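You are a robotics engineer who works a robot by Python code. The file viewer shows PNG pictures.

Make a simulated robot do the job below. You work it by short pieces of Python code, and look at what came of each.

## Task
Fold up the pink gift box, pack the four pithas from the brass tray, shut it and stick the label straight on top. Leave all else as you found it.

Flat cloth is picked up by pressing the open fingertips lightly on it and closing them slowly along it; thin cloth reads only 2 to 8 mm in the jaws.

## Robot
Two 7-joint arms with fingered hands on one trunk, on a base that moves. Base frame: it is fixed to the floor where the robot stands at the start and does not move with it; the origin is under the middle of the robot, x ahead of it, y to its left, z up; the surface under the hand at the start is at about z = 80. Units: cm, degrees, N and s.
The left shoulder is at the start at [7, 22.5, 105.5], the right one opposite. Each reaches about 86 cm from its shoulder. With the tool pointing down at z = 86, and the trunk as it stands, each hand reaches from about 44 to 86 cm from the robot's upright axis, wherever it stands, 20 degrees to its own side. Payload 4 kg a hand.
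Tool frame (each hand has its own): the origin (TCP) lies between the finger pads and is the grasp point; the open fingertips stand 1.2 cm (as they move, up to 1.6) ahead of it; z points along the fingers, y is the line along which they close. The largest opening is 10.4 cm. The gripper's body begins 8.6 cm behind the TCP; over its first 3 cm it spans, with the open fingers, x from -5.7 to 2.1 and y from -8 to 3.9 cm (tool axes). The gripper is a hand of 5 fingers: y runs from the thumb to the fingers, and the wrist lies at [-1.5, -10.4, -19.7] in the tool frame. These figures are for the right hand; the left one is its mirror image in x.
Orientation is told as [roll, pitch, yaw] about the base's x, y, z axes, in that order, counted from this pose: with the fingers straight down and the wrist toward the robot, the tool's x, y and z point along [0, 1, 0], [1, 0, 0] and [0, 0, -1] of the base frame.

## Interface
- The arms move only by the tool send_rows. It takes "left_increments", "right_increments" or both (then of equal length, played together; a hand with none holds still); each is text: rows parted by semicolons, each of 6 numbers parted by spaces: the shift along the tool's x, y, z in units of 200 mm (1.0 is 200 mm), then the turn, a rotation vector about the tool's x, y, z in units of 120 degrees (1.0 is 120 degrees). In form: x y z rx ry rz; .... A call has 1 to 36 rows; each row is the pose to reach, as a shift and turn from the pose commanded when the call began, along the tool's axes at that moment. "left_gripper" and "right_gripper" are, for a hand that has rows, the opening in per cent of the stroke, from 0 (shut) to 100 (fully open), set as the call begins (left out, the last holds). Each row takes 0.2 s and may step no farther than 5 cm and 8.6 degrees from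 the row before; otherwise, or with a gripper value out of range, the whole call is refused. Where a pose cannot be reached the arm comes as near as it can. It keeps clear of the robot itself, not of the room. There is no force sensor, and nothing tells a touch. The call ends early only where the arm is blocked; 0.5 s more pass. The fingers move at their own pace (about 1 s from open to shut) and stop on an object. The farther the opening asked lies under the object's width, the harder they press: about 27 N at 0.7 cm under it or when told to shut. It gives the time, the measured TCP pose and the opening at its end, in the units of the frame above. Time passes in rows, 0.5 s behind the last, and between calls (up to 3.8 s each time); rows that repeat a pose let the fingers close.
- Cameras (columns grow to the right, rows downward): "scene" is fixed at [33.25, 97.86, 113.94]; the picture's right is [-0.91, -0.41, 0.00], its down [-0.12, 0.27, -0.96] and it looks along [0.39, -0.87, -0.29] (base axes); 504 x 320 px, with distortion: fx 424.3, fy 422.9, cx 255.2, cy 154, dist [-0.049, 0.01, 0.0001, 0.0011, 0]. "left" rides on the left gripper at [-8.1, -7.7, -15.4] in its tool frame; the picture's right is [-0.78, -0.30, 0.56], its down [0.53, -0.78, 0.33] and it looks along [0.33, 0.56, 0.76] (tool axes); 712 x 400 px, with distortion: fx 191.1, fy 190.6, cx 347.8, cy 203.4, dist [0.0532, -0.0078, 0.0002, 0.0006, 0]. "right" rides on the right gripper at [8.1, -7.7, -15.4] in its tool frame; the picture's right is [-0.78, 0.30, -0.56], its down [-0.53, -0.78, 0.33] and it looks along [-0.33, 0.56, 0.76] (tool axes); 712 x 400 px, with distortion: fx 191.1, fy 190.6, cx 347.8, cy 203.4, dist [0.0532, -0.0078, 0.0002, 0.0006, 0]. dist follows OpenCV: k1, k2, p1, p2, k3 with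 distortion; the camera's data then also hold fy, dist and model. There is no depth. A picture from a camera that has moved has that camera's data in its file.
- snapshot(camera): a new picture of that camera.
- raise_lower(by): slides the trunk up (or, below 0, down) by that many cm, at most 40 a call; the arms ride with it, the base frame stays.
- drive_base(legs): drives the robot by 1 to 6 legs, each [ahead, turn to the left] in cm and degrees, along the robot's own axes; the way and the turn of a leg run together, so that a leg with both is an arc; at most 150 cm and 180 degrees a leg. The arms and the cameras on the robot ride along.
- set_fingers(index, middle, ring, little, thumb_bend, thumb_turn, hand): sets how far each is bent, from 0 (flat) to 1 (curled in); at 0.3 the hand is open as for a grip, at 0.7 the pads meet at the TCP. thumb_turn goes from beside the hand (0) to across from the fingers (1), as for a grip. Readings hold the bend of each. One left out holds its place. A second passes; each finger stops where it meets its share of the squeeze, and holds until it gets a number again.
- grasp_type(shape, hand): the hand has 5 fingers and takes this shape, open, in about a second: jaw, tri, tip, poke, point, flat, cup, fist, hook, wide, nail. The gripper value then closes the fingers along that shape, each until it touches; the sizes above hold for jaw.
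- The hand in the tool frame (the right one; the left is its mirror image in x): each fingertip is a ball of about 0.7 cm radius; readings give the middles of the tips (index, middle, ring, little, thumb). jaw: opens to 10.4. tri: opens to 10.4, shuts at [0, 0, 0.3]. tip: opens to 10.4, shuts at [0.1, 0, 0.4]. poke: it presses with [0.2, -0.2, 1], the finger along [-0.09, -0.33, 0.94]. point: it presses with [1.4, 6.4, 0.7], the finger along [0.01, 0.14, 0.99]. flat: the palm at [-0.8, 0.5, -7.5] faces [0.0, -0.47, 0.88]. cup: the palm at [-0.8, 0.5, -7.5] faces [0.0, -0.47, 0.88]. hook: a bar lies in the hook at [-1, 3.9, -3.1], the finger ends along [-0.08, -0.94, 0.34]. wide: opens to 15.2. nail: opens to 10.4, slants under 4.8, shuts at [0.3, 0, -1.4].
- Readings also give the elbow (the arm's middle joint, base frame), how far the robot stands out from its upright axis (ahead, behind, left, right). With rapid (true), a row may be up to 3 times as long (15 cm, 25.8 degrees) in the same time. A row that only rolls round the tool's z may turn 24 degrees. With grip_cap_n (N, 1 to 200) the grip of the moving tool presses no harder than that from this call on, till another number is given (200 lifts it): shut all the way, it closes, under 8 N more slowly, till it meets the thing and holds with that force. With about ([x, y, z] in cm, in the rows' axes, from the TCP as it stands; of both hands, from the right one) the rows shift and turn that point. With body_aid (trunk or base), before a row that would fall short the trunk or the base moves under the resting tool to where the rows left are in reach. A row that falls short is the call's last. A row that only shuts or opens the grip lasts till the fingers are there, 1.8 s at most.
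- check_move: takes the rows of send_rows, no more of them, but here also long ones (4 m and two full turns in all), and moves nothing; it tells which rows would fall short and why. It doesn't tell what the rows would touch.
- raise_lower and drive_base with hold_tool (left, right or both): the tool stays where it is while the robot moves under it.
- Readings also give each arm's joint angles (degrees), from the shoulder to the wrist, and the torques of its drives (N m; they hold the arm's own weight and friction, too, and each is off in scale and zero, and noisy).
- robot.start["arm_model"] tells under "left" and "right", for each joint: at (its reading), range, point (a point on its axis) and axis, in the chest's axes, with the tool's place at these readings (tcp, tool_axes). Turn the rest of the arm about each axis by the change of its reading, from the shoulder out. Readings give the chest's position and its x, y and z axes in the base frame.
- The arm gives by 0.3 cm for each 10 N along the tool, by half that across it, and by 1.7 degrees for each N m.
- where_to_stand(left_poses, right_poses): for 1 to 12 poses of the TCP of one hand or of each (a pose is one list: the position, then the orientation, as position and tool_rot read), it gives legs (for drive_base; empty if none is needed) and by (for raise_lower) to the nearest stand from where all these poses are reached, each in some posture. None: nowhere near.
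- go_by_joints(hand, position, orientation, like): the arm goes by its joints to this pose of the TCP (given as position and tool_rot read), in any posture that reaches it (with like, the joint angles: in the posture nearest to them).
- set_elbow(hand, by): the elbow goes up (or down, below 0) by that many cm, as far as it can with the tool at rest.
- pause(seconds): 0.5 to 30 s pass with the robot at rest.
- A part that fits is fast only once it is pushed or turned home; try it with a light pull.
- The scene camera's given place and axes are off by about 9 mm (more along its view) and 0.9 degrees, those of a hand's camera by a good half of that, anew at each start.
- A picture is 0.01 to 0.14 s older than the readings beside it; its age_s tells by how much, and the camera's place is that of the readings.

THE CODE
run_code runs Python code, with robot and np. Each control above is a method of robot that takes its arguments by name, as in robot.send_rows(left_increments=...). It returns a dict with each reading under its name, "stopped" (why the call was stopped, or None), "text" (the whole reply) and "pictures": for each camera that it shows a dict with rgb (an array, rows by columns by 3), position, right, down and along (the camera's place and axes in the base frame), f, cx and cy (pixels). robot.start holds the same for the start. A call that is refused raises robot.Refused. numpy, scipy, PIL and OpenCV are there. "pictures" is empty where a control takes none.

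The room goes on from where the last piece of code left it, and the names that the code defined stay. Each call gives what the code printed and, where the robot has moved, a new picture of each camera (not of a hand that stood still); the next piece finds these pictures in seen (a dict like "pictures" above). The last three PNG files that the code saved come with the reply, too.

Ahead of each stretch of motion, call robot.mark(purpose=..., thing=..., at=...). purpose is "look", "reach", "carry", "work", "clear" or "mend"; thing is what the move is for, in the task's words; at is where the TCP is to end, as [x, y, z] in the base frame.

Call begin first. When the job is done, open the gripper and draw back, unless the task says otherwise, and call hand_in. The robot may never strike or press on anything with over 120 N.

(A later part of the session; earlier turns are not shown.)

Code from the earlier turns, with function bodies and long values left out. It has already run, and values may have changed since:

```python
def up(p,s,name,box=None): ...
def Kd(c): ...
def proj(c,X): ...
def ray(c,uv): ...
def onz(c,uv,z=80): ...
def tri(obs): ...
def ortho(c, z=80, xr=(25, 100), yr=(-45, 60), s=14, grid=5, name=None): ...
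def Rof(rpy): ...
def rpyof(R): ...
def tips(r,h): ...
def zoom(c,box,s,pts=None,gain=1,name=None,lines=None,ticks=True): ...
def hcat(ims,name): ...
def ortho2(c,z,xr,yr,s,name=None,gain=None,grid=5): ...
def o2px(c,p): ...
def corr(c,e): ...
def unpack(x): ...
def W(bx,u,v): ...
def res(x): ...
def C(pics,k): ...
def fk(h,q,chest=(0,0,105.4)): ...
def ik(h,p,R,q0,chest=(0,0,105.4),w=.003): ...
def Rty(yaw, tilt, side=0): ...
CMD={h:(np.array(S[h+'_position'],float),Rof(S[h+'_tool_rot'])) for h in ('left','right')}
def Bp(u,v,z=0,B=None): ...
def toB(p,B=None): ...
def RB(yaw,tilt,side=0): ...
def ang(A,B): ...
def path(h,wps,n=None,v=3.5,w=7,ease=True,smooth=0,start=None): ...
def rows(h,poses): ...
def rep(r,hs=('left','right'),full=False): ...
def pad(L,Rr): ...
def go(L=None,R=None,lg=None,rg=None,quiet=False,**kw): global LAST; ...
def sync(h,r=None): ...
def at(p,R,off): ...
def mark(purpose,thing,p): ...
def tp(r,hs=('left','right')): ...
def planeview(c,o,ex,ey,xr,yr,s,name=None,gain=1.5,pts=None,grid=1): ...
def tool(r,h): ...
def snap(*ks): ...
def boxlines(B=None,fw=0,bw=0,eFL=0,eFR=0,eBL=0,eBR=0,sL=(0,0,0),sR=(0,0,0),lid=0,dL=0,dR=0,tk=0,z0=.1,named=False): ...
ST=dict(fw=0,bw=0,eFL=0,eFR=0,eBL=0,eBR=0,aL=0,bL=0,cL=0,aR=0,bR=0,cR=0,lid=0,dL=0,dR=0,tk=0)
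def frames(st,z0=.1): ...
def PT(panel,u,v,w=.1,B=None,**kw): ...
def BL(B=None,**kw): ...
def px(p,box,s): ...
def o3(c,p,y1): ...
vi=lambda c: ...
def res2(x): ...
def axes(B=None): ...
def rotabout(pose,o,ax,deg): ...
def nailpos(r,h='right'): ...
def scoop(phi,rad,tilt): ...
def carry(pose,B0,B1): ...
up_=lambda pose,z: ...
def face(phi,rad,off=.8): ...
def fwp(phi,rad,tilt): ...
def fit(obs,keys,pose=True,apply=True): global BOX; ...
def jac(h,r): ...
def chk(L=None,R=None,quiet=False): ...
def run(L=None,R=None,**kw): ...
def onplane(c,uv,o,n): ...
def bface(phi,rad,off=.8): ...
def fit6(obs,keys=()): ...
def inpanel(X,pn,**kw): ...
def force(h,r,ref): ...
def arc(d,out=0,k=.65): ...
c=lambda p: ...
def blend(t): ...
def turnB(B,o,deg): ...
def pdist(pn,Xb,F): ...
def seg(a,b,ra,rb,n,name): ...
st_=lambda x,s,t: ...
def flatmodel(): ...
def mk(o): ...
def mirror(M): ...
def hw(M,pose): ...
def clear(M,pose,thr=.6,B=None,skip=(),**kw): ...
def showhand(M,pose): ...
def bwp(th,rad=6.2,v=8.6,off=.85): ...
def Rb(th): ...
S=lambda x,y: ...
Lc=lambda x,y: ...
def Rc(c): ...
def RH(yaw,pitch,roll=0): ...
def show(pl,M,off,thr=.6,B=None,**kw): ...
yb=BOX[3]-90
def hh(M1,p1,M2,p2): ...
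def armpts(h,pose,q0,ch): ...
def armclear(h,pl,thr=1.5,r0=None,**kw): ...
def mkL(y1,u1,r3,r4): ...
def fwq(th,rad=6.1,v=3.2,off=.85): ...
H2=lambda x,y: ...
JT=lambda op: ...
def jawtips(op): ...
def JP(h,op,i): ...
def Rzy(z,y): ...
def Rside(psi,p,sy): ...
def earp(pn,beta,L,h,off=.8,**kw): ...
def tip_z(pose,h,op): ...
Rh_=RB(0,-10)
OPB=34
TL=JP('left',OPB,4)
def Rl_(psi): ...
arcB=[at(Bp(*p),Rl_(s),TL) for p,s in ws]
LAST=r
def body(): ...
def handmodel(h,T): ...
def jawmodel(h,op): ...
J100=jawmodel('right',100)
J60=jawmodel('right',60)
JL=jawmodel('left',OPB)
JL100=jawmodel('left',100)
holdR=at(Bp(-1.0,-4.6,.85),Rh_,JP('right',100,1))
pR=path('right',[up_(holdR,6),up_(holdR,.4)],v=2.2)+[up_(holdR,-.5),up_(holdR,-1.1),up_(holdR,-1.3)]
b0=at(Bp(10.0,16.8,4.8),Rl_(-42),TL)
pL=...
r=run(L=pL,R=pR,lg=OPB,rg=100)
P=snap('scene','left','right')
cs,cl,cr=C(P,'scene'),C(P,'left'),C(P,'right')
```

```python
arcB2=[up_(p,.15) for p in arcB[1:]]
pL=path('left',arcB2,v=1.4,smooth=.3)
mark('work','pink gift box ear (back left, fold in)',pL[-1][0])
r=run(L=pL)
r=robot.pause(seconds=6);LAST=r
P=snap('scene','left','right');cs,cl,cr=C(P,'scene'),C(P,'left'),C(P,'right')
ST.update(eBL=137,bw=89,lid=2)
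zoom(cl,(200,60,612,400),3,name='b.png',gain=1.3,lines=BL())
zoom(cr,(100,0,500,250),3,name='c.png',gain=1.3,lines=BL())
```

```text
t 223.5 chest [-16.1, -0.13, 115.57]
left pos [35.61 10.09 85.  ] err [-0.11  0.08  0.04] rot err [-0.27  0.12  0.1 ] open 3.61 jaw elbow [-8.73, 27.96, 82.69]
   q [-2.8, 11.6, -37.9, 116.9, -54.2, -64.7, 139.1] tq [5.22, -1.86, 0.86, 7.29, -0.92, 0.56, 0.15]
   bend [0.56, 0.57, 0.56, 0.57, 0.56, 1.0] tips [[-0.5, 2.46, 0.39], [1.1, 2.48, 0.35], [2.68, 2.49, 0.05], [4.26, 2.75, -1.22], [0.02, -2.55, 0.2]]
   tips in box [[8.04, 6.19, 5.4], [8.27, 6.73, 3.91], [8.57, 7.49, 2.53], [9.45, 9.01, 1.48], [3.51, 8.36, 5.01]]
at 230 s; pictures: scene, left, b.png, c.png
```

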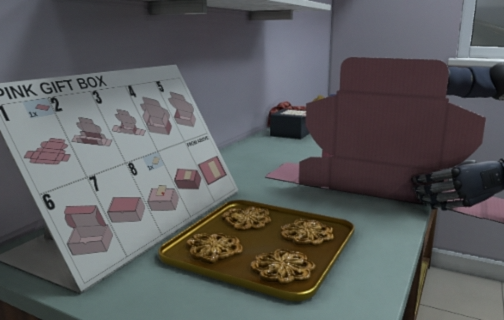

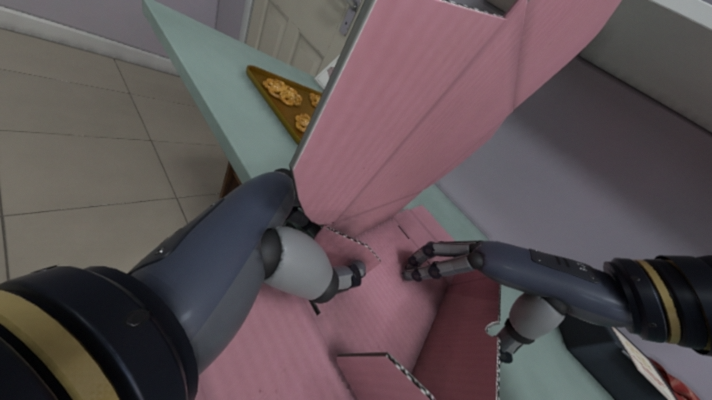

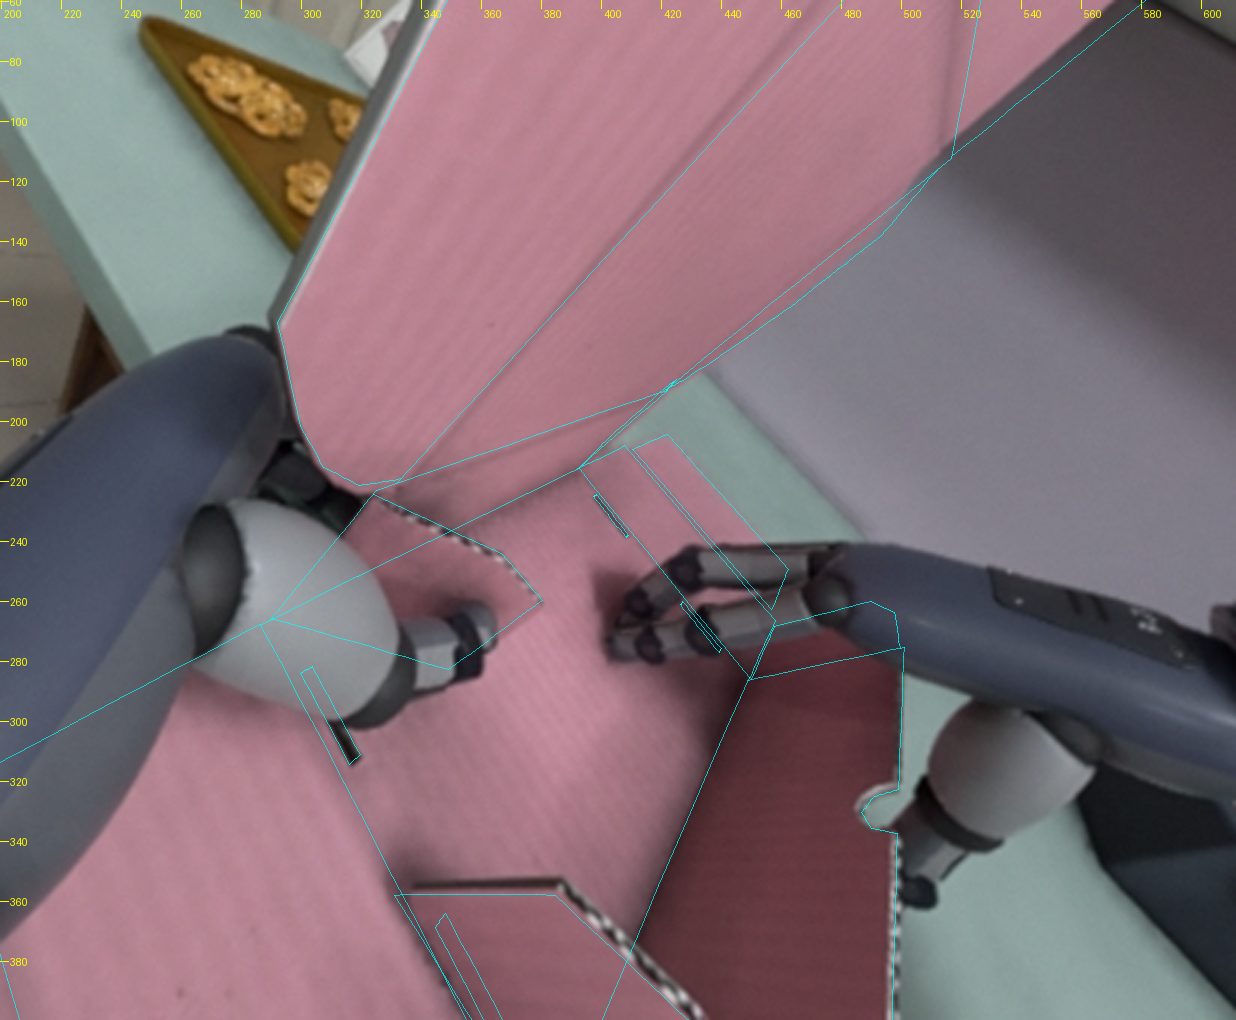

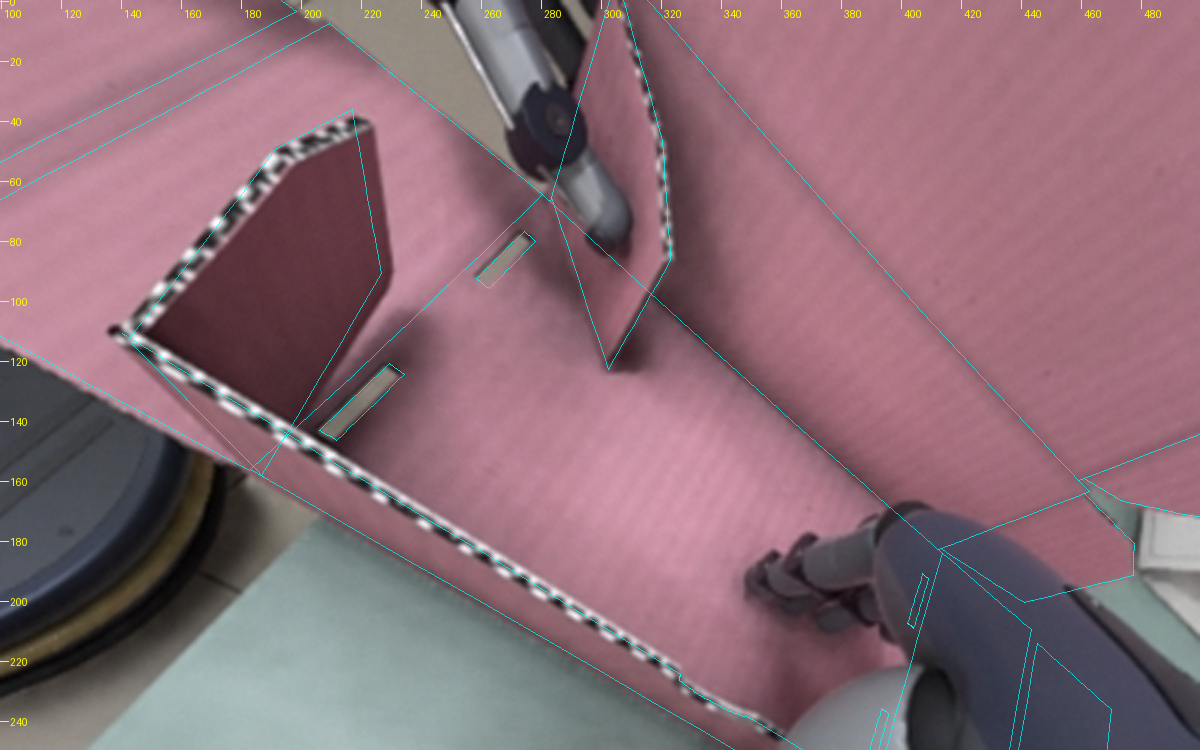

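```python
ST.update(eBL=81,bw=82,lid=2,eFL=82)
OPS=50;JS=jawmodel('left',OPS);FM=JP('left',OPS,1);TS=JP('left',OPS,4)
def Rs(tilt): return RB(-90,tilt)
def fing(A,b,r,u): return PT('iwL',u,19.85+r,.075-.8,aL=A,bL=b,cL=b)
ph1=[(-6,0,4.0,4.8,76),(5,4,4.2,4.2,75),(18,9,4.2,3.3,73),(32,14,4.2,2.3,70),(46,19,4.2,1.4,67),(60,22,4.1,.7,65),(73,25,4.0,.3,63),(83,28,3.8,.1,60)]
W1=[at(fing(A,b,r,u),Rs(t),FM) for A,b,r,u,t in ph1]
for p,(A,b,*_) in zip(W1,ph1): print(A,np.round(tip_z(p,'left',OPS)[[1,4]],1).tolist(),clear(JS,p,.5,aL=A,bL=b,cL=b),np.round(p[0]+p[1]@[1.5,-10.4,-19.7],1))
from scipy.optimize import brentq
def bsolve(p,A=91,M=None):
    M=M or JS;m=np.isin(M['n'],['idx','mid','ring','lit','idx2','mid2','ring2']);X=toB(hw(M,p))[m]
    def g(b):
        F=frames({**ST,'aL':A,'bL':b,'cL':b});d,s,q=pdist('iwL',X,F);return (np.where(s<0,d,-d-.15+(d>1.2)*99)-M['r'][m]).min()
    for b in np.arange(95,0,-.5):
        if g(b)<0: return b
ph2=[(55,5.2),(47,5.0),(39,4.7),(31,4.3),(23,3.9),(15,3.4),(8,3.0)]
W2=[at(Bp(-1,12.28,h),Rs(t),TS) for t,h in ph2]
Rh=tool(LAST,'right')
for p,(t,h) in zip(W2,ph2):
    b=bsolve(p);print(t,b,np.round(tip_z(p,'left',OPS)[[1,4]],1).tolist(),clear(JS,p,.4,aL=91,bL=b,cL=b,eBL=91,eFL=91),hh(JS,p,J100,Rh))
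out=[at(Bp(3.5,12,5),Rl_(-24),TL),at(Bp(5,16.5,5.2),Rl_(-32),TL),(Bp(10,20,4),RH(yb-8,5,-55)),(Bp(12,23,-1),RH(yb-4,-14,-25)),at(Bp(12.3,23.6,-3.4),Rs(76),FM),at(Bp(7,23.8,-3.2),Rs(76),FM)]
pO=path('left',out,smooth=.5)
for p in pO: print(np.round(tip_z(p,'left',OPS)[[1,4]],1).tolist(),clear(JS,p,.5))
print(chk(L=pO+path('left',W1,start=pO[-1],v=2.2)))
```

```text
-6 [[4.8, 23.7, -2.0], [3.7, 25.5, -8.5]] {'idx-iwL-': -0.6, 'ring-iwL-': -0.8, 'mid-iwL-': -0.6} [-3.3 10.7 69.5]
5 [[4.2, 24.1, 1.0], [3.1, 26.0, -5.4]] {'idx-iwL-': -0.7, 'ring-iwL-': -0.8, 'mid-iwL-': -0.7, 'lit-iwL-': -0.1, 'ring2-iwL+': 0.4, 'idx2-iwL+': 0.2, 'mid2-iwL+': 0.1} [-3.9 10.2 72.9]
18 [[3.3, 23.3, 4.5], [2.2, 25.4, -1.8]] {'idx-iwL-': -0.2, 'ring-iwL-': -0.2, 'mid-iwL-': -0.2, 'lit-iwL-': 0.4, 'ring2-iwL-': 0.5, 'idx2-iwL-': 0.3, 'mid2-iwL-': 0.2} [-3.4  9.2 77.2]
32 [[2.3, 21.3, 7.8], [1.2, 23.7, 1.6]] {'idx-iwL-': 0.1, 'ring-iwL-': 0.2, 'mid-iwL-': 0.0} [-1.8  8.2 81.7]
46 [[1.4, 18.4, 10.3], [0.3, 21.2, 4.1]] {'idx-iwL-': 0.1, 'ring-iwL-': 0.3, 'mid-iwL-': 0.0} [ 0.8  7.2 85.4]
60 [[0.7, 15.3, 11.5], [-0.4, 18.3, 5.5]] {'idx-iwL-': 0.1, 'ring-iwL-': 0.4, 'mid-iwL-': 0.0} [ 3.8  6.4 87.5]
73 [[0.3, 12.2, 11.8], [-0.8, 15.4, 5.9]] {'idx-iwL-': 0.1, 'ring-iwL-': 0.4, 'mid-iwL-': 0.0} [ 6.7  5.9 88.7]
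83 [[0.1, 10.0, 11.4], [-1.0, 13.4, 5.6]] {'th-eFL-': 0.5, 'th-owL-': 0.3, 'idx-iwL-': 0.1, 'ring-iwL-': 0.4, 'mid-iwL-': 0.0} [ 8.8  5.6 89.5]
55 30.5 [[0.1, 8.3, 10.6], [-1.0, 12.3, 5.2]] {'th-eFL-': 0.3, 'th-owL-': -0.0, 'idx-iwL-': 0.0, 'ring-iwL-': 0.4, 'mid-iwL-': -0.0} (8.7, np.str_('idx'), np.str_('palm'))
47 38.0 [[0.1, 7.6, 9.8], [-1.0, 12.3, 5.0]] {'th-eFL-': 0.3, 'th-owL-': -0.0, 'idx-iwL-': 0.0, 'ring-iwL-': 0.4, 'mid-iwL-': -0.0} (8.0, np.str_('idx'), np.str_('palm'))
39 45.0 [[0.1, 7.0, 8.8], [-1.0, 12.3, 4.7]] {'th-eFL-': 0.3, 'th-owL-': -0.0, 'idx-iwL-': -0.0, 'ring-iwL-': 0.3, 'mid-iwL-': -0.1} (7.4, np.str_('idx'), np.str_('palm'))
31 52.5 [[0.1, 6.5, 7.6], [-1.0, 12.3, 4.3]] {'th-eFL-': 0.3, 'th-owL-': -0.0, 'idx-iwL-': 0.0, 'ring-iwL-': 0.3, 'mid-iwL-': -0.0} (7.0, np.str_('idx'), np.str_('palm'))
23 58.0 [[0.1, 6.1, 6.4], [-1.0, 12.3, 3.9]] {'th-eFL-': 0.3, 'th-owL-': -0.1, 'idx-iwL-': -0.0, 'ring-iwL-': 0.3, 'mid-iwL-': -0.1} (6.3, np.str_('idx2'), np.str_('palm'))
15 63.5 [[0.1, 5.8, 5.0], [-1.0, 12.3, 3.4]] {'th-eFL-': 0.3, 'th-owL-': -0.1, 'idx-iwL-': 0.0, 'ring-iwL-': 0.3, 'mid-iwL-': -0.0} (5.4, np.str_('idx2'), np.str_('palm'))
8 67.0 [[0.1, 5.6, 3.8], [-1.0, 12.3, 3.0]] {'th-eFL-': 0.3, 'th-owL-': -0.1, 'idx-iwL-': -0.0, 'ring-iwL-': 0.3, 'mid-iwL-': -0.0} (4.9, np.str_('idx2'), np.str_('palm'))
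[[8.9, 7.9, 3.9], [2.7, 10.3, 5.0]] {'idx-bw-': -0.1, 'mid-bw-': 0.3, 'th-eBL-': -0.5}
[[9.3, 11.1, 4.0], [3.3, 13.9, 5.1]] {'idx-bw-': 0.3}
[[10.1, 13.5, 4.1], [4.4, 17.0, 5.1]] {}
[[10.5, 14.2, 4.1], [5.1, 18.3, 4.7]] {}
[[10.8, 14.8, 4.1], [5.9, 19.4, 4.2]] {}
[[11.1, 15.4, 4.0], [6.6, 20.5, 3.8]] {}
[[11.4, 16.1, 4.0], [7.4, 21.6, 3.4]] {}
[[11.6, 16.7, 3.9], [8.3, 22.6, 2.9]] {}
[[12.0, 17.4, 3.4], [8.8, 23.2, 1.9]] {}
[[12.4, 18.0, 2.9], [9.3, 23.6, 0.6]] {}
[[12.8, 18.7, 2.3], [9.8, 24.0, -0.7]] {}
[[13.1, 19.4, 1.7], [10.3, 24.4, -1.9]] {}
[[13.4, 20.1, 1.1], [10.9, 24.8, -3.1]] {}
[[13.5, 20.8, 0.4], [11.1, 25.0, -4.4]] {}
[[13.3, 21.3, -0.4], [11.1, 25.1, -5.6]] {}
[[13.0, 22.0, -1.2], [11.1, 25.2, -6.9]] {}
[[12.8, 22.6, -2.0], [11.1, 25.2, -8.1]] {}
[[12.5, 23.2, -2.9], [11.2, 25.3, -9.2]] {}
[[10.8, 23.7, -3.3], [9.7, 25.4, -9.8]] {}
[[8.2, 23.8, -3.2], [7.1, 25.5, -9.7]] {'idx-iwL+': -0.6, 'idx2-iwL+': -0.2}
[[7.0, 23.8, -3.2], [5.9, 25.6, -9.7]] {'idx-iwL-': -0.7, 'mid2-iwL+': -0.1, 'mid-iwL-': -0.5, 'idx2-iwL+': -0.1}
35 rows: every row is in reach
True
at 230 s; pictures: scene
```

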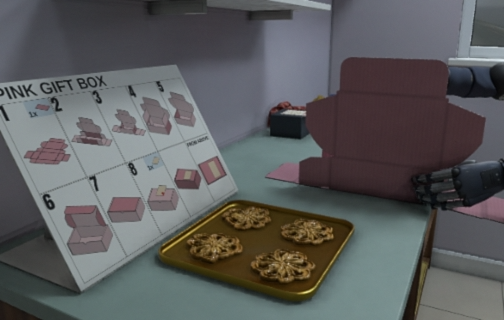

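```python
out=[at(Bp(3.2,12,5),Rl_(-24),TL),at(Bp(5,16.5,5.2),Rl_(-32),TL),(Bp(10.3,20,4),RH(yb-8,5,-55)),(Bp(12.2,23,-1.5),RH(yb-4,-14,-25)),at(Bp(12.3,23.6,-4.8),Rs(76),FM),at(Bp(5.2,23.7,-4.6),Rs(76),FM)]
pO=path('left',out,smooth=.5)
print([clear(JS,p,.6) for p in pO[2:]])
mark('reach','pink gift box side wall (left)',pO[-1][0])
r=run(L=pO,lg=OPS)
P=snap('scene','left','right');cs,cl,cr=C(P,'scene'),C(P,'left'),C(P,'right')
zoom(cl,(100,0,612,400),2,name='b.png',gain=1.5,lines=BL())
zoom(cr,(0,0,400,250),3,name='c.png',gain=1.3,lines=BL())
```

```text
[{}, {}, {}, {}, {}, {}, {}, {}, {}, {}, {}, {}, {}, {}, {}, {}, {}, {'idx-iwL-': -0.2, 'idx2-iwL-': -0.2}, {'idx-iwL-': -0.4, 'ring-iwL-': 0.6, 'mid-iwL-': -0.4, 'ring2-iwL-': 0.5, 'idx2-iwL-': -0.5, 'mid2-iwL-': -0.5}, {'idx-iwL-': -0.4, 'ring-iwL-': -0.4, 'mid-iwL-': -0.4, 'ring2-iwL-': -0.4, 'idx2-iwL-': -0.5, 'mid2-iwL-': -0.5}]
t 234.4 chest [-16.11, -0.09, 115.5]
left pos [18.23  9.01 72.45] err [-0.03  0.15  0.24] rot err [-0.15 -0.3   0.37] open 5.23 jaw elbow [-18.03, 31.57, 85.15]
   q [-19.3, 18.5, -49.2, 83.8, -135.1, -74.5, 136.7] tq [-0.23, -0.97, -1.62, 6.71, -1.07, -0.15, 0.18]
   bend [0.5, 0.5, 0.5, 0.5, 0.5, 1.0] tips [[-0.65, 3.34, 0.4], [1.19, 3.35, 0.37], [2.72, 3.29, 0.02], [4.28, 3.55, -1.23], [0.01, -3.52, 0.31]]
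   tips in box [[3.61, 23.74, -4.32], [5.45, 23.78, -4.31], [6.98, 24.14, -4.29], [8.54, 25.31, -3.74], [4.25, 25.46, -10.96]]
at 234 s; pictures: scene, left, b.png, c.png
```

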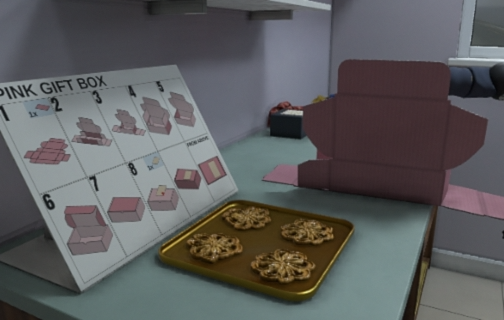

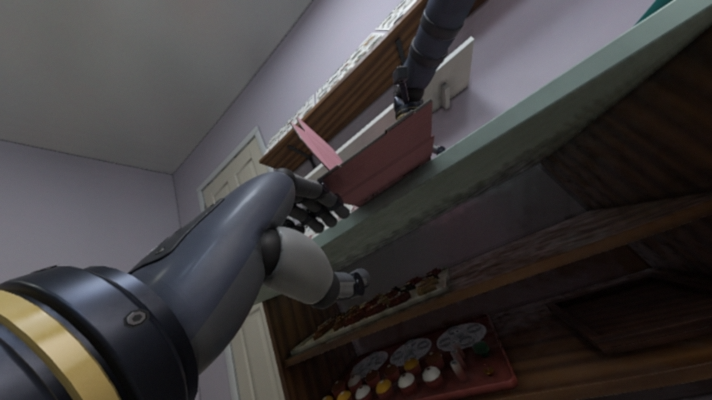

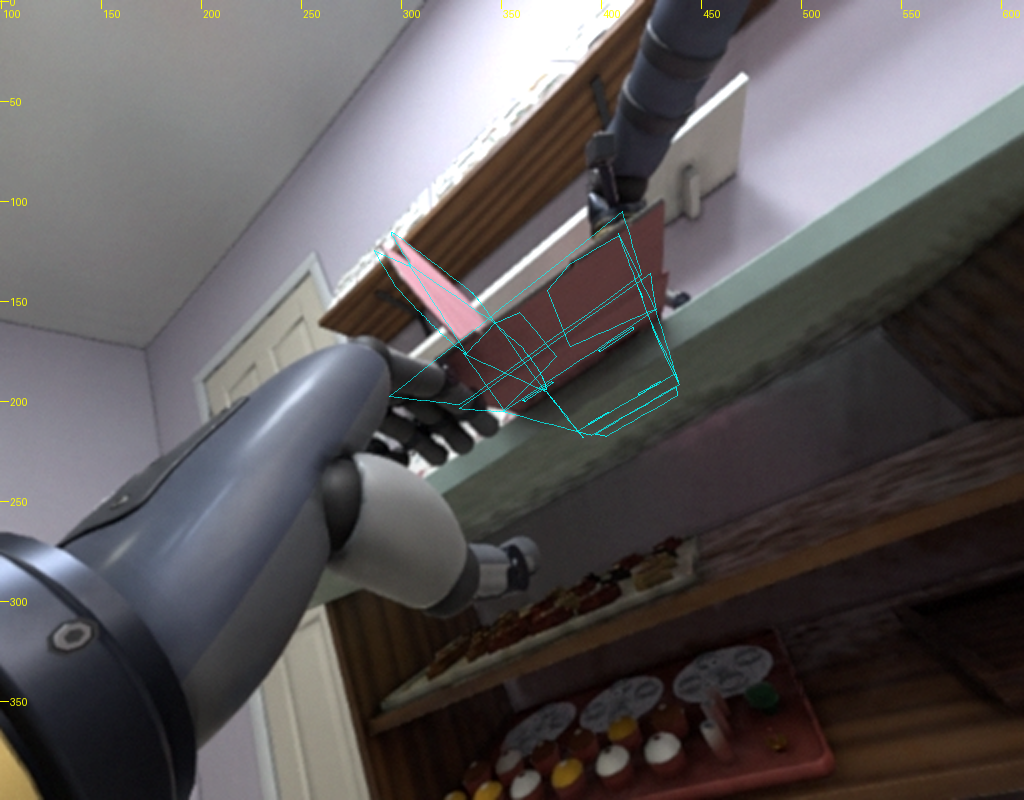

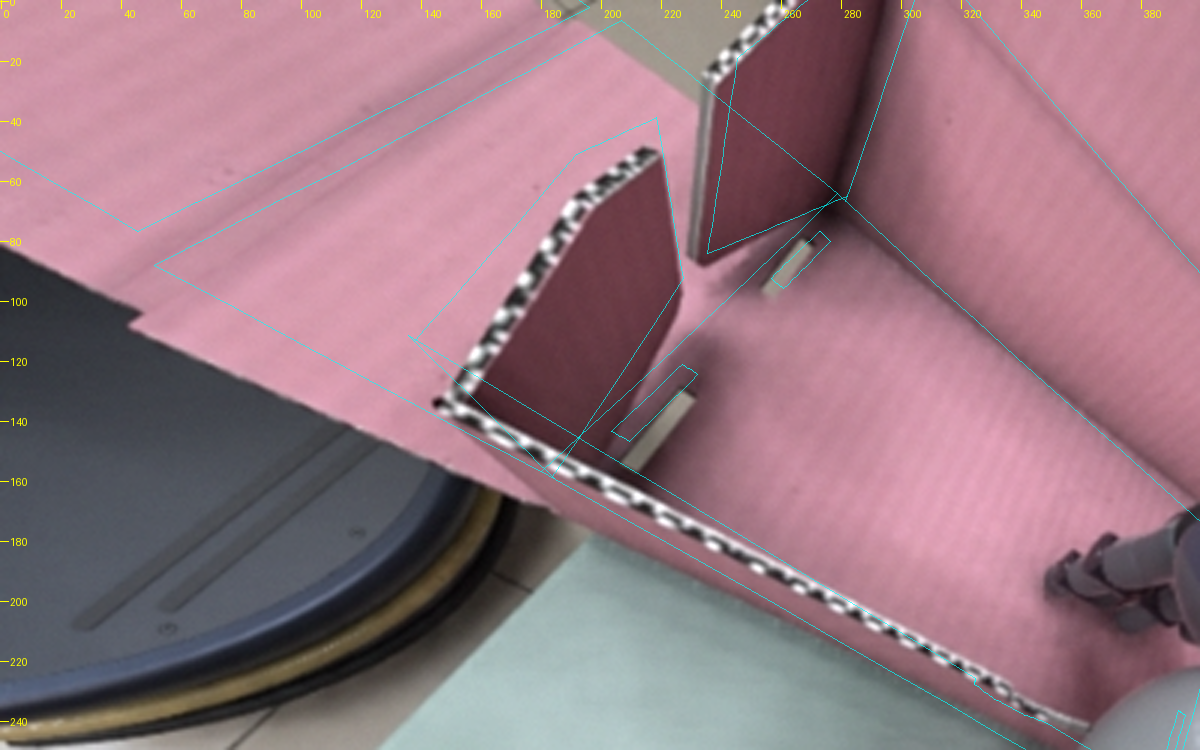

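```python
Z=lambda x,y:px((x,y),(0,0),3);Z2=lambda x,y:px((x,y),(100,0),2)
I=zoom(cr,(380,0,712,230),3,gain=1.3,name='a.png');zoom(cs,(250,130,504,230),6,gain=1.3,name='b.png')
obs=[(cr,'owL',(-7.25,19.17),Z(128,326)),(cr,'base',(3.8,11),Z(790,268)),(cr,'base',(-2.3,11),Z(686,397)),(cr,'base',(7.25,11.3),Z(838,220)),(cr,'fw',(-14.72,11.28),Z(447,404)),(cr,'fw',(-14.72,1.05),Z(975,690)),(cr,'eFL',(-13,18.05),Z(655,152)),(cr,'eFL',(-7.45,18.05),Z(683,303)),(cr,'eBL',(7.45,18.05),Z(697,263)),(cr,'eBL',(13,18.05),Z(708,77)),
(cl,'iwL',(-6.6,27.15),Z2(662,200)),(cs,'iwR',(6.6,-27.15),(262.5,179))]
fit(obs,['fw','bw','eFL','eBL','aL'])
zoom(cr,(0,0,712,400),2,name='c.png',gain=1.3,lines=BL())
```

```text
box [43.35  3.82 79.92 91.15] {'fw': 81.7, 'bw': 83.7, 'eFL': 81.7, 'eBL': 77.7, 'aL': -6.6} res [9.3, 2.5, 2.4, 3.5, 1.6, 10.3, 0.7, 1.0, 3.1, 0.5, 2.0, 0.8]
at 234 s; pictures: a.png, b.png, c.png
```

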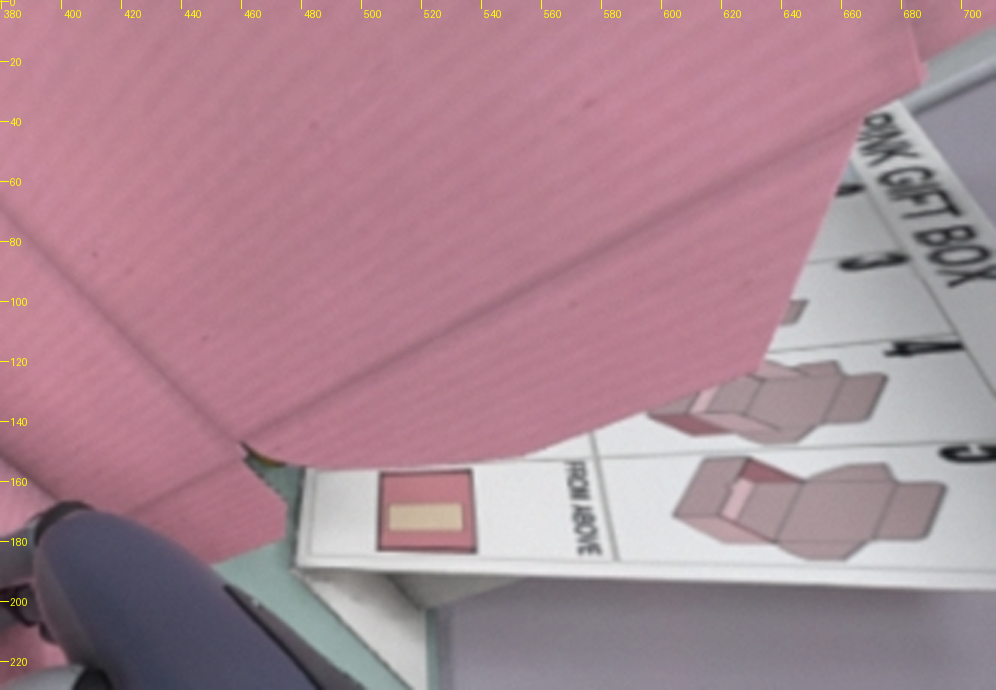

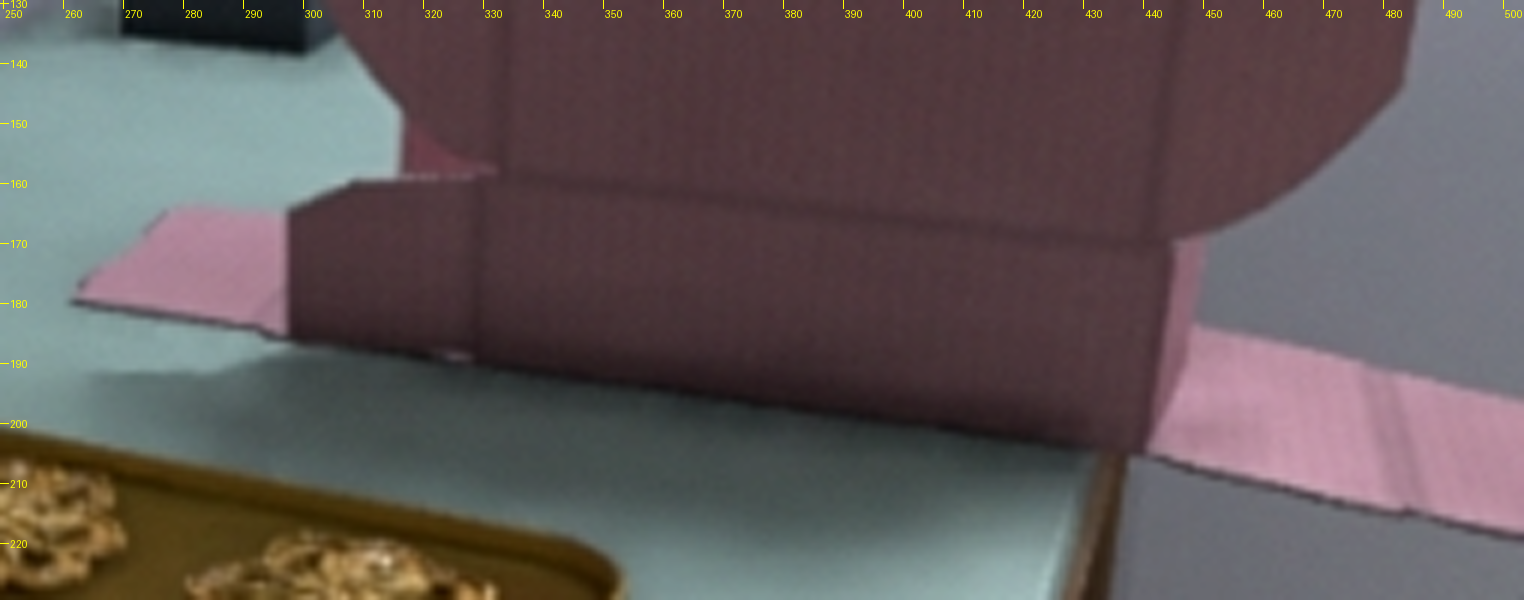

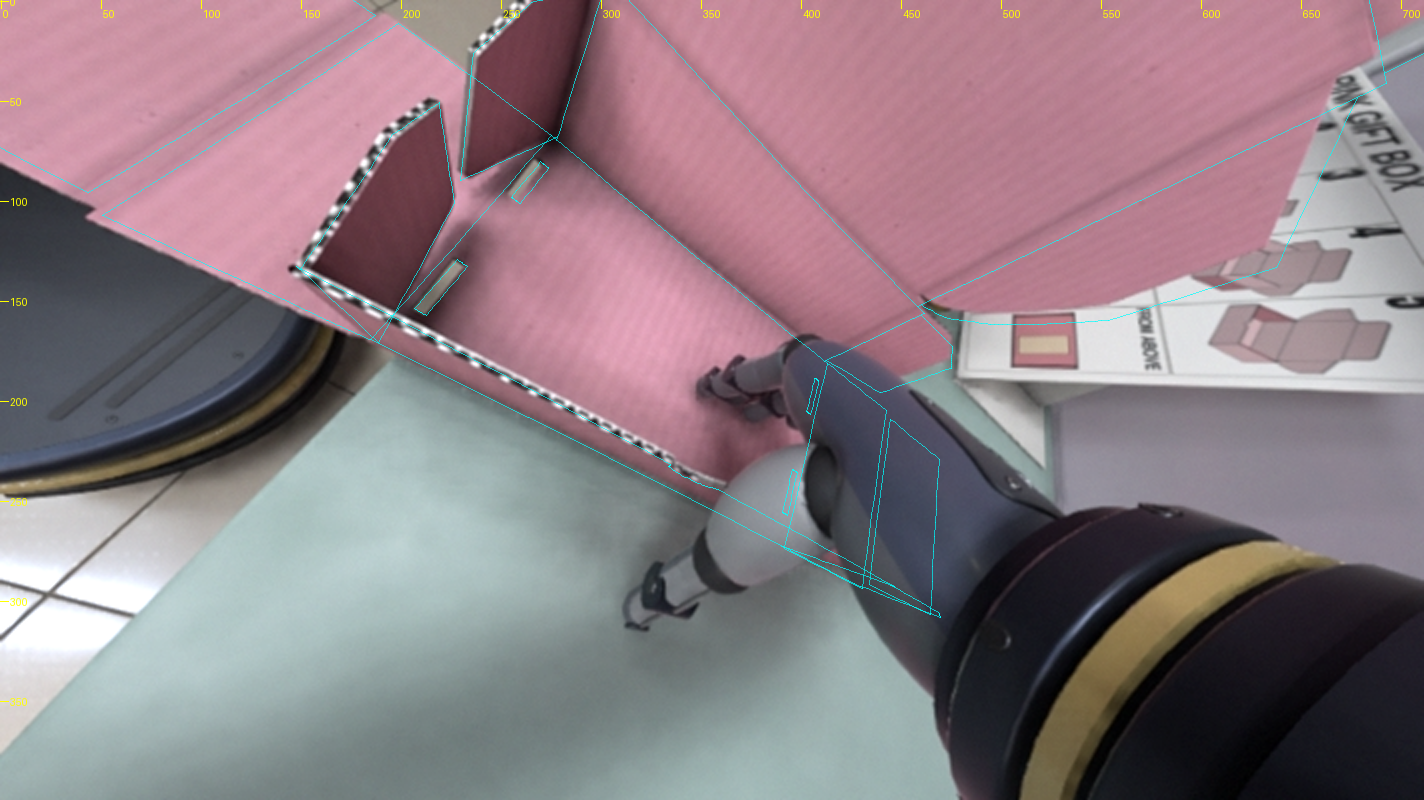

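```python
print(np.round(toB(tips(LAST,'left')),1))
ST.update(eBL=78,eFL=82,fw=82,bw=83)
ph1=[(5,4,4.0,5.6,75),(18,9,4.2,4.4,73),(32,14,4.2,3.0,70),(46,19,4.2,1.8,67),(60,22,4.1,.9,65),(73,25,4.0,.3,63),(83,28,3.8,.1,60)]
W1=[at(fing(A,b,r,u),Rs(t),FM) for A,b,r,u,t in ph1];W1[0]=up_(W1[0],-1.2);W1[1]=up_(W1[1],-.4)
W2=[at(Bp(-1,12.33,h),Rs(t),TS) for t,h in ph2]
pW=path('left',W1+W2[:2],v=1.9,w=5,smooth=.3)
print(len(pW),chk(L=pW));Rh=tool(LAST,'right')
for p,(A,b,*_) in zip(W1,ph1): print(A,clear(JS,p,.8,aL=A,bL=b,cL=b,skip=('iwL',)),hh(JS,p,J100,Rh))
for A,b in ((73,25),(91,30),(91,38),(91,45),(91,60)): print(clear(J100,Rh,2.5,aL=A,bL=b,cL=b,skip=('base','fw')))
print(armclear('left',pW+W2[2:],2))
```

```text
[[  5.   23.9  -4.3]
 [  6.8  23.8  -4.3]
 [  8.4  24.1  -4.3]
 [ 10.   25.1  -3.7]
 [  5.7  25.5 -11. ]]
18 rows: every row is in reach
18 True
5 {} (25.5, np.str_('idx'), np.str_('idx'))
18 {} (24.2, np.str_('idx'), np.str_('idx2'))
32 {} (20.5, np.str_('idx'), np.str_('cam'))
46 {} (16.8, np.str_('idx'), np.str_('cam'))
60 {} (13.7, np.str_('idx'), np.str_('cam'))
73 {} (11.4, np.str_('idx'), np.str_('cam'))
83 {'th-eFL-': 0.4, 'th-owL-': 0.3} (10.0, np.str_('idx2'), np.str_('cam'))
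{'idx-table': 0.5, 'ring-table': 0.8, 'th-table': 2.1, 'mid-table': 0.4}
{'idx-table': 0.5, 'ring-table': 0.8, 'th-table': 2.1, 'mid-table': 0.4}
{'idx-table': 0.5, 'ring-table': 0.8, 'th-table': 2.1, 'mid-table': 0.4}
{'idx-table': 0.5, 'ring-table': 0.8, 'th-table': 2.1, 'mid-table': 0.4}
{'idx-table': 0.5, 'ring-table': 0.8, 'th-table': 2.1, 'mid-table': 0.4}
[({}, np.float64(0.0)), ({}, np.float64(0.0)), ({}, np.float64(0.0)), ({}, np.float64(0.0)), ({}, np.float64(0.0)), ({}, np.float64(0.0)), ({}, np.float64(0.0)), ({}, np.float64(0.0)), ({}, np.float64(0.0)), ({}, np.float64(0.0)), ({}, np.float64(0.0)), ({}, np.float64(0.0)), ({}, np.float64(0.0)), ({}, np.float64(0.0)), ({}, np.float64(0.0)), ({}, np.float64(0.0)), ({}, np.float64(0.0)), ({}, np.float64(0.0)), ({}, np.float64(0.0)), ({}, np.float64(0.0)), ({}, np.float64(0.0)), ({}, np.float64(0.0)), ({}, np.float64(0.0))]
at 234 s; pictures: scene
```

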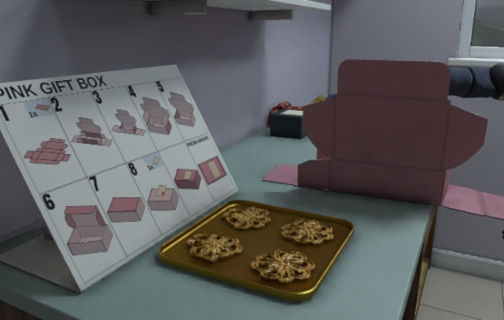

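```python
I1=zoom(cl,(270,140,390,240),7,gain=2.6);I2=zoom(cl,(270,140,390,240),7,gain=2.6,lines=BL(),pts=[x for x,n in zip(showhand(JS,tool(LAST,'left')),JS['n']) if n in('idx','mid')]);hcat([I1,I2],'a.png')
```

```text
at 234 s; pictures: a.png
```

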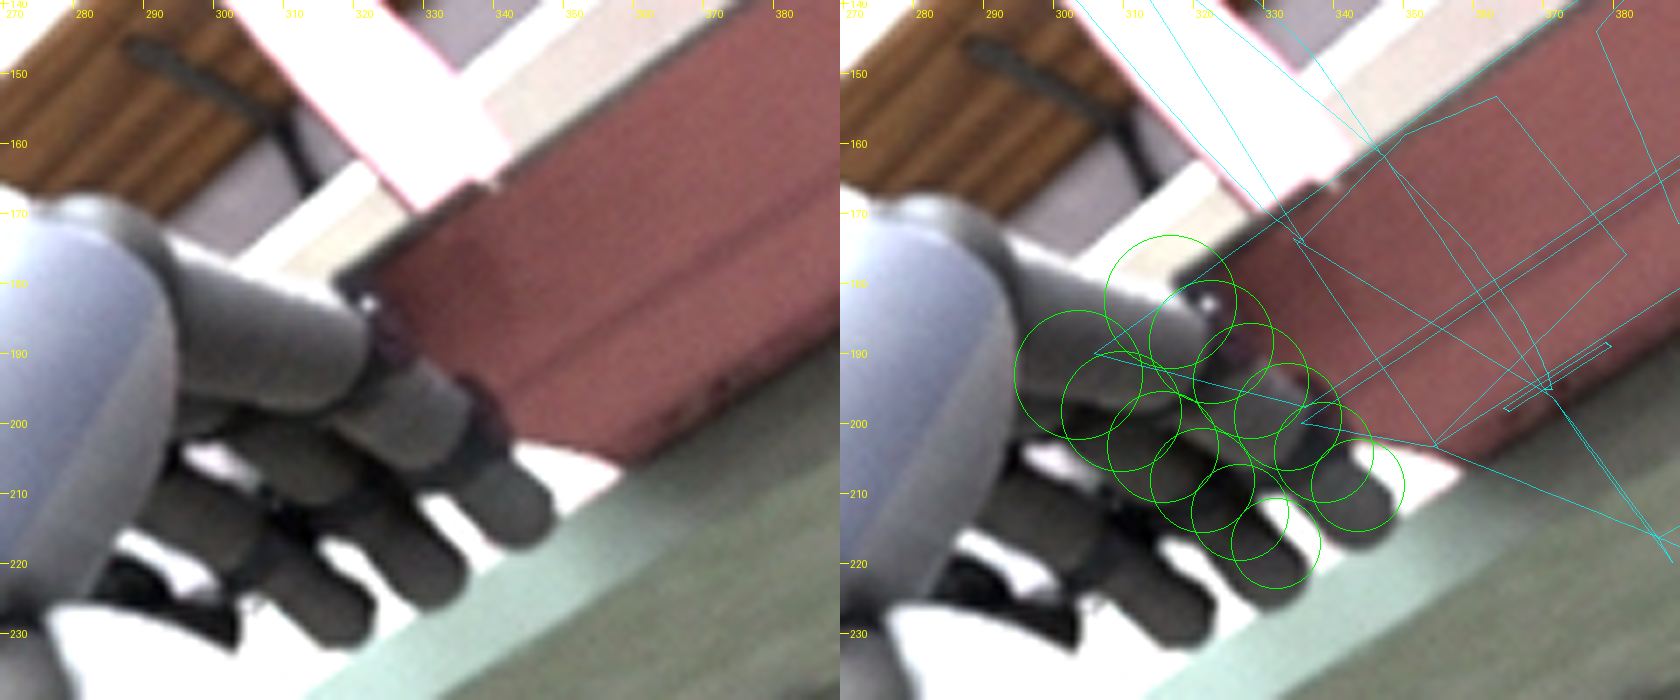

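```python
c0=CMD['left']
pW=path('left',[up_(c0,1.8)]+W1+W2[:2],v=1.9,w=5,smooth=.3)
mark('work','pink gift box side wall (left, fold up)',pW[-1][0])
r=run(L=pW);rep(r,['right'])
P=snap('scene','left','right');cs,cl,cr=C(P,'scene'),C(P,'left'),C(P,'right')
ST.update(aL=91,bL=38,cL=38,eBL=90,eFL=90)
zoom(cl,(100,0,612,400),2,name='b.png',gain=1.5,lines=BL())
zoom(cr,(0,0,400,250),3,name='c.png',gain=1.3,lines=BL())
zoom(cs,(400,100,504,220),8,name='a.png',gain=1.5,lines=BL())
```

```text
t 238.5 chest [-16.11, 0.08, 115.53]
left pos [33.16  2.92 87.64] err [-0.02  0.3   0.06] rot err [-0.13 -0.4   0.3 ] open 5.28 jaw elbow [-5.37, 27.77, 83.3]
   q [4.1, 11.8, -50.9, 119.9, -58.5, -62.6, 60.7] tq [4.88, -2.41, 1.37, 5.78, -0.63, 0.41, 0.26]
   bend [0.5, 0.49, 0.5, 0.5, 0.5, 1.0] tips [[-0.65, 3.34, 0.4], [1.19, 3.44, 0.41], [2.72, 3.29, 0.02], [4.28, 3.55, -1.23], [0.01, -3.52, 0.31]]
   tips in box [[-1.33, 7.65, 9.91], [0.51, 7.58, 9.97], [2.04, 7.98, 10.12], [3.6, 8.73, 11.16], [-0.71, 12.36, 4.92]]
t 238.5 chest [-16.11, 0.08, 115.53]
right pos [46.32 -2.49 82.09] err [0.08 0.5  1.2 ] rot err [ 2.46 -1.09 -0.49] open 10.3 jaw elbow [20.9, -26.57, 101.64]
   q [62.8, 10.1, -56.3, 54.6, -104.7, 76.6, 125.1] tq [7.96, 2.32, -2.71, -0.49, -1.18, 2.72, -0.25]
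   bend [0.31, 0.3, 0.3, 0.3, 0.3, 0.97] tips [[0.59, 5.73, 0.29], [-1.16, 5.86, 0.39], [-2.84, 5.98, -0.02], [-4.27, 5.62, -1.89], [0.0, -5.87, 0.21]]
   tips in box [[-0.7, -2.64, 1.12], [-0.7, -4.4, 1.04], [-0.64, -6.08, 1.46], [-0.84, -7.46, 3.38], [-12.21, -2.46, 2.73]]
at 238 s; pictures: scene, left, b.png, c.png, a.png
```

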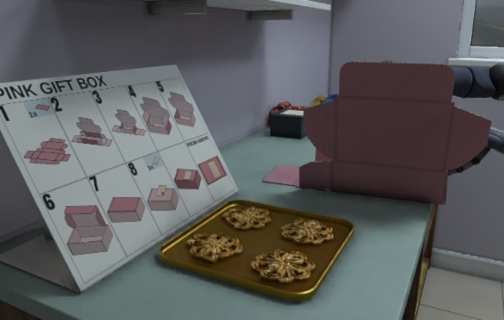

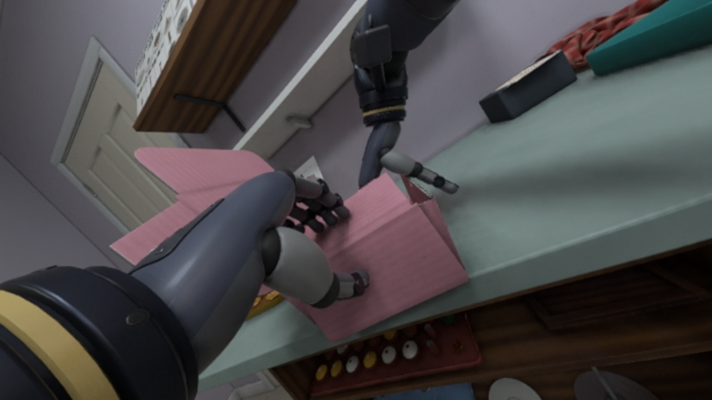

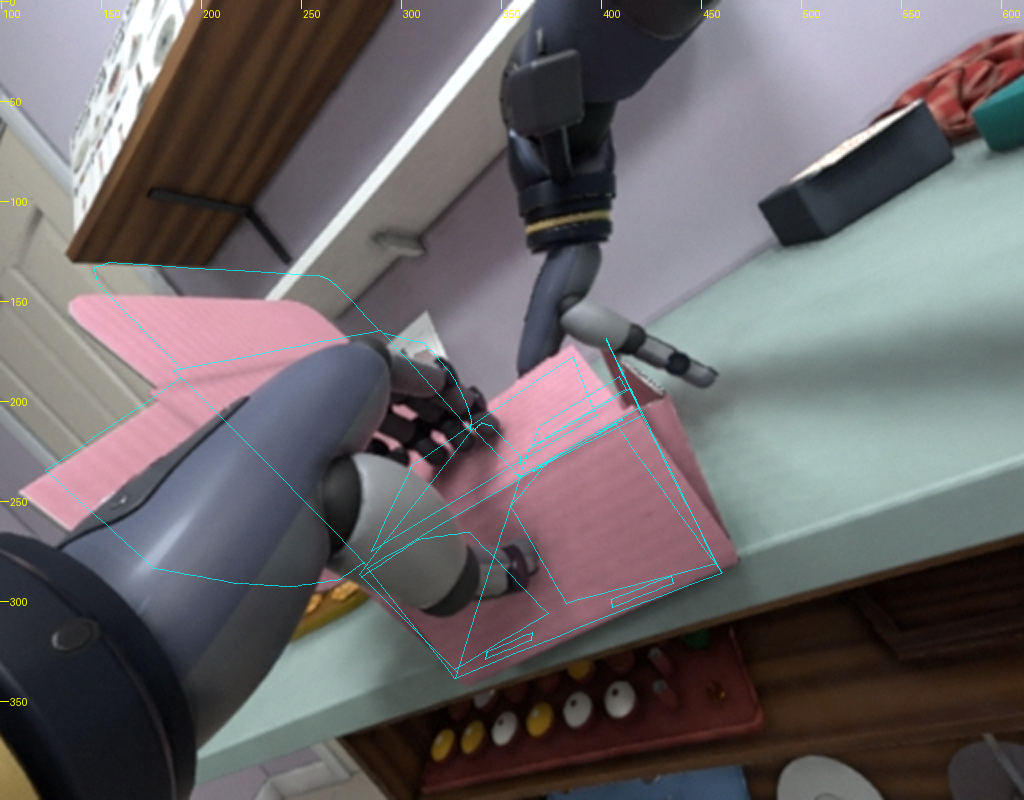

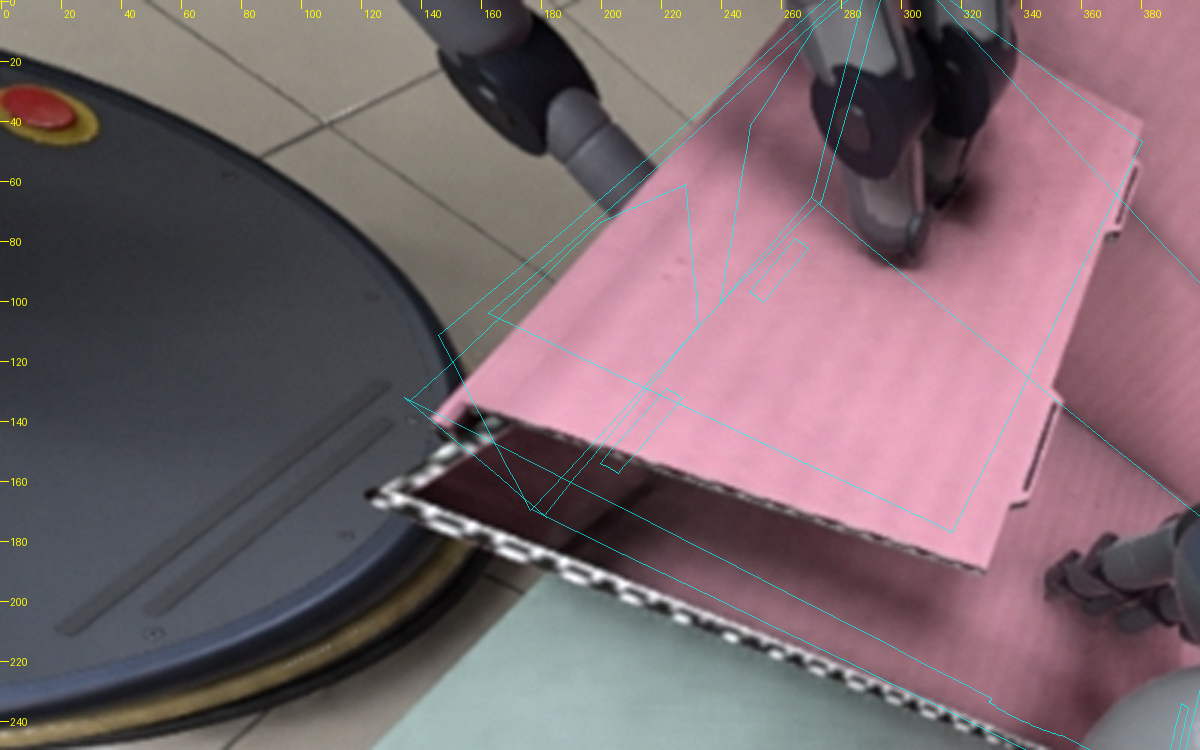

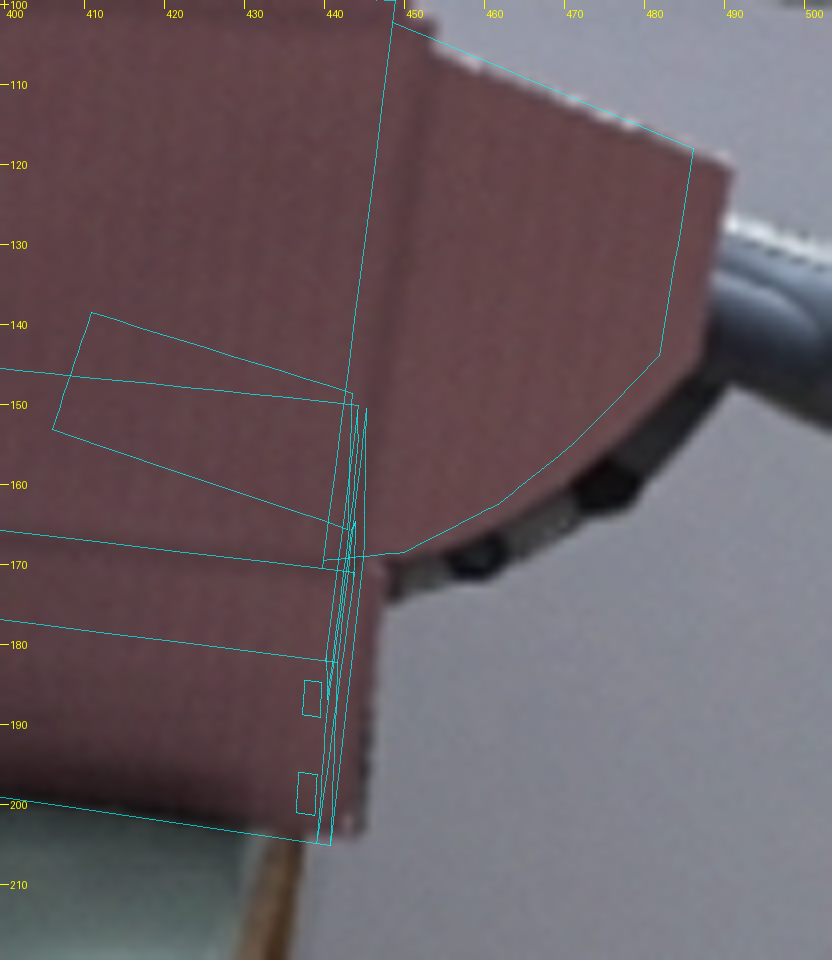

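```python
zoom(cl,(280,150,490,360),6,name='a.png',gain=1.6)
zoom(cr,(100,100,260,200),8,name='b.png',gain=1.6)
zoom(cs,(250,50,504,215),6,gain=1.6,name='c.png')
```

```text
at 238 s; pictures: a.png, b.png, c.png
```

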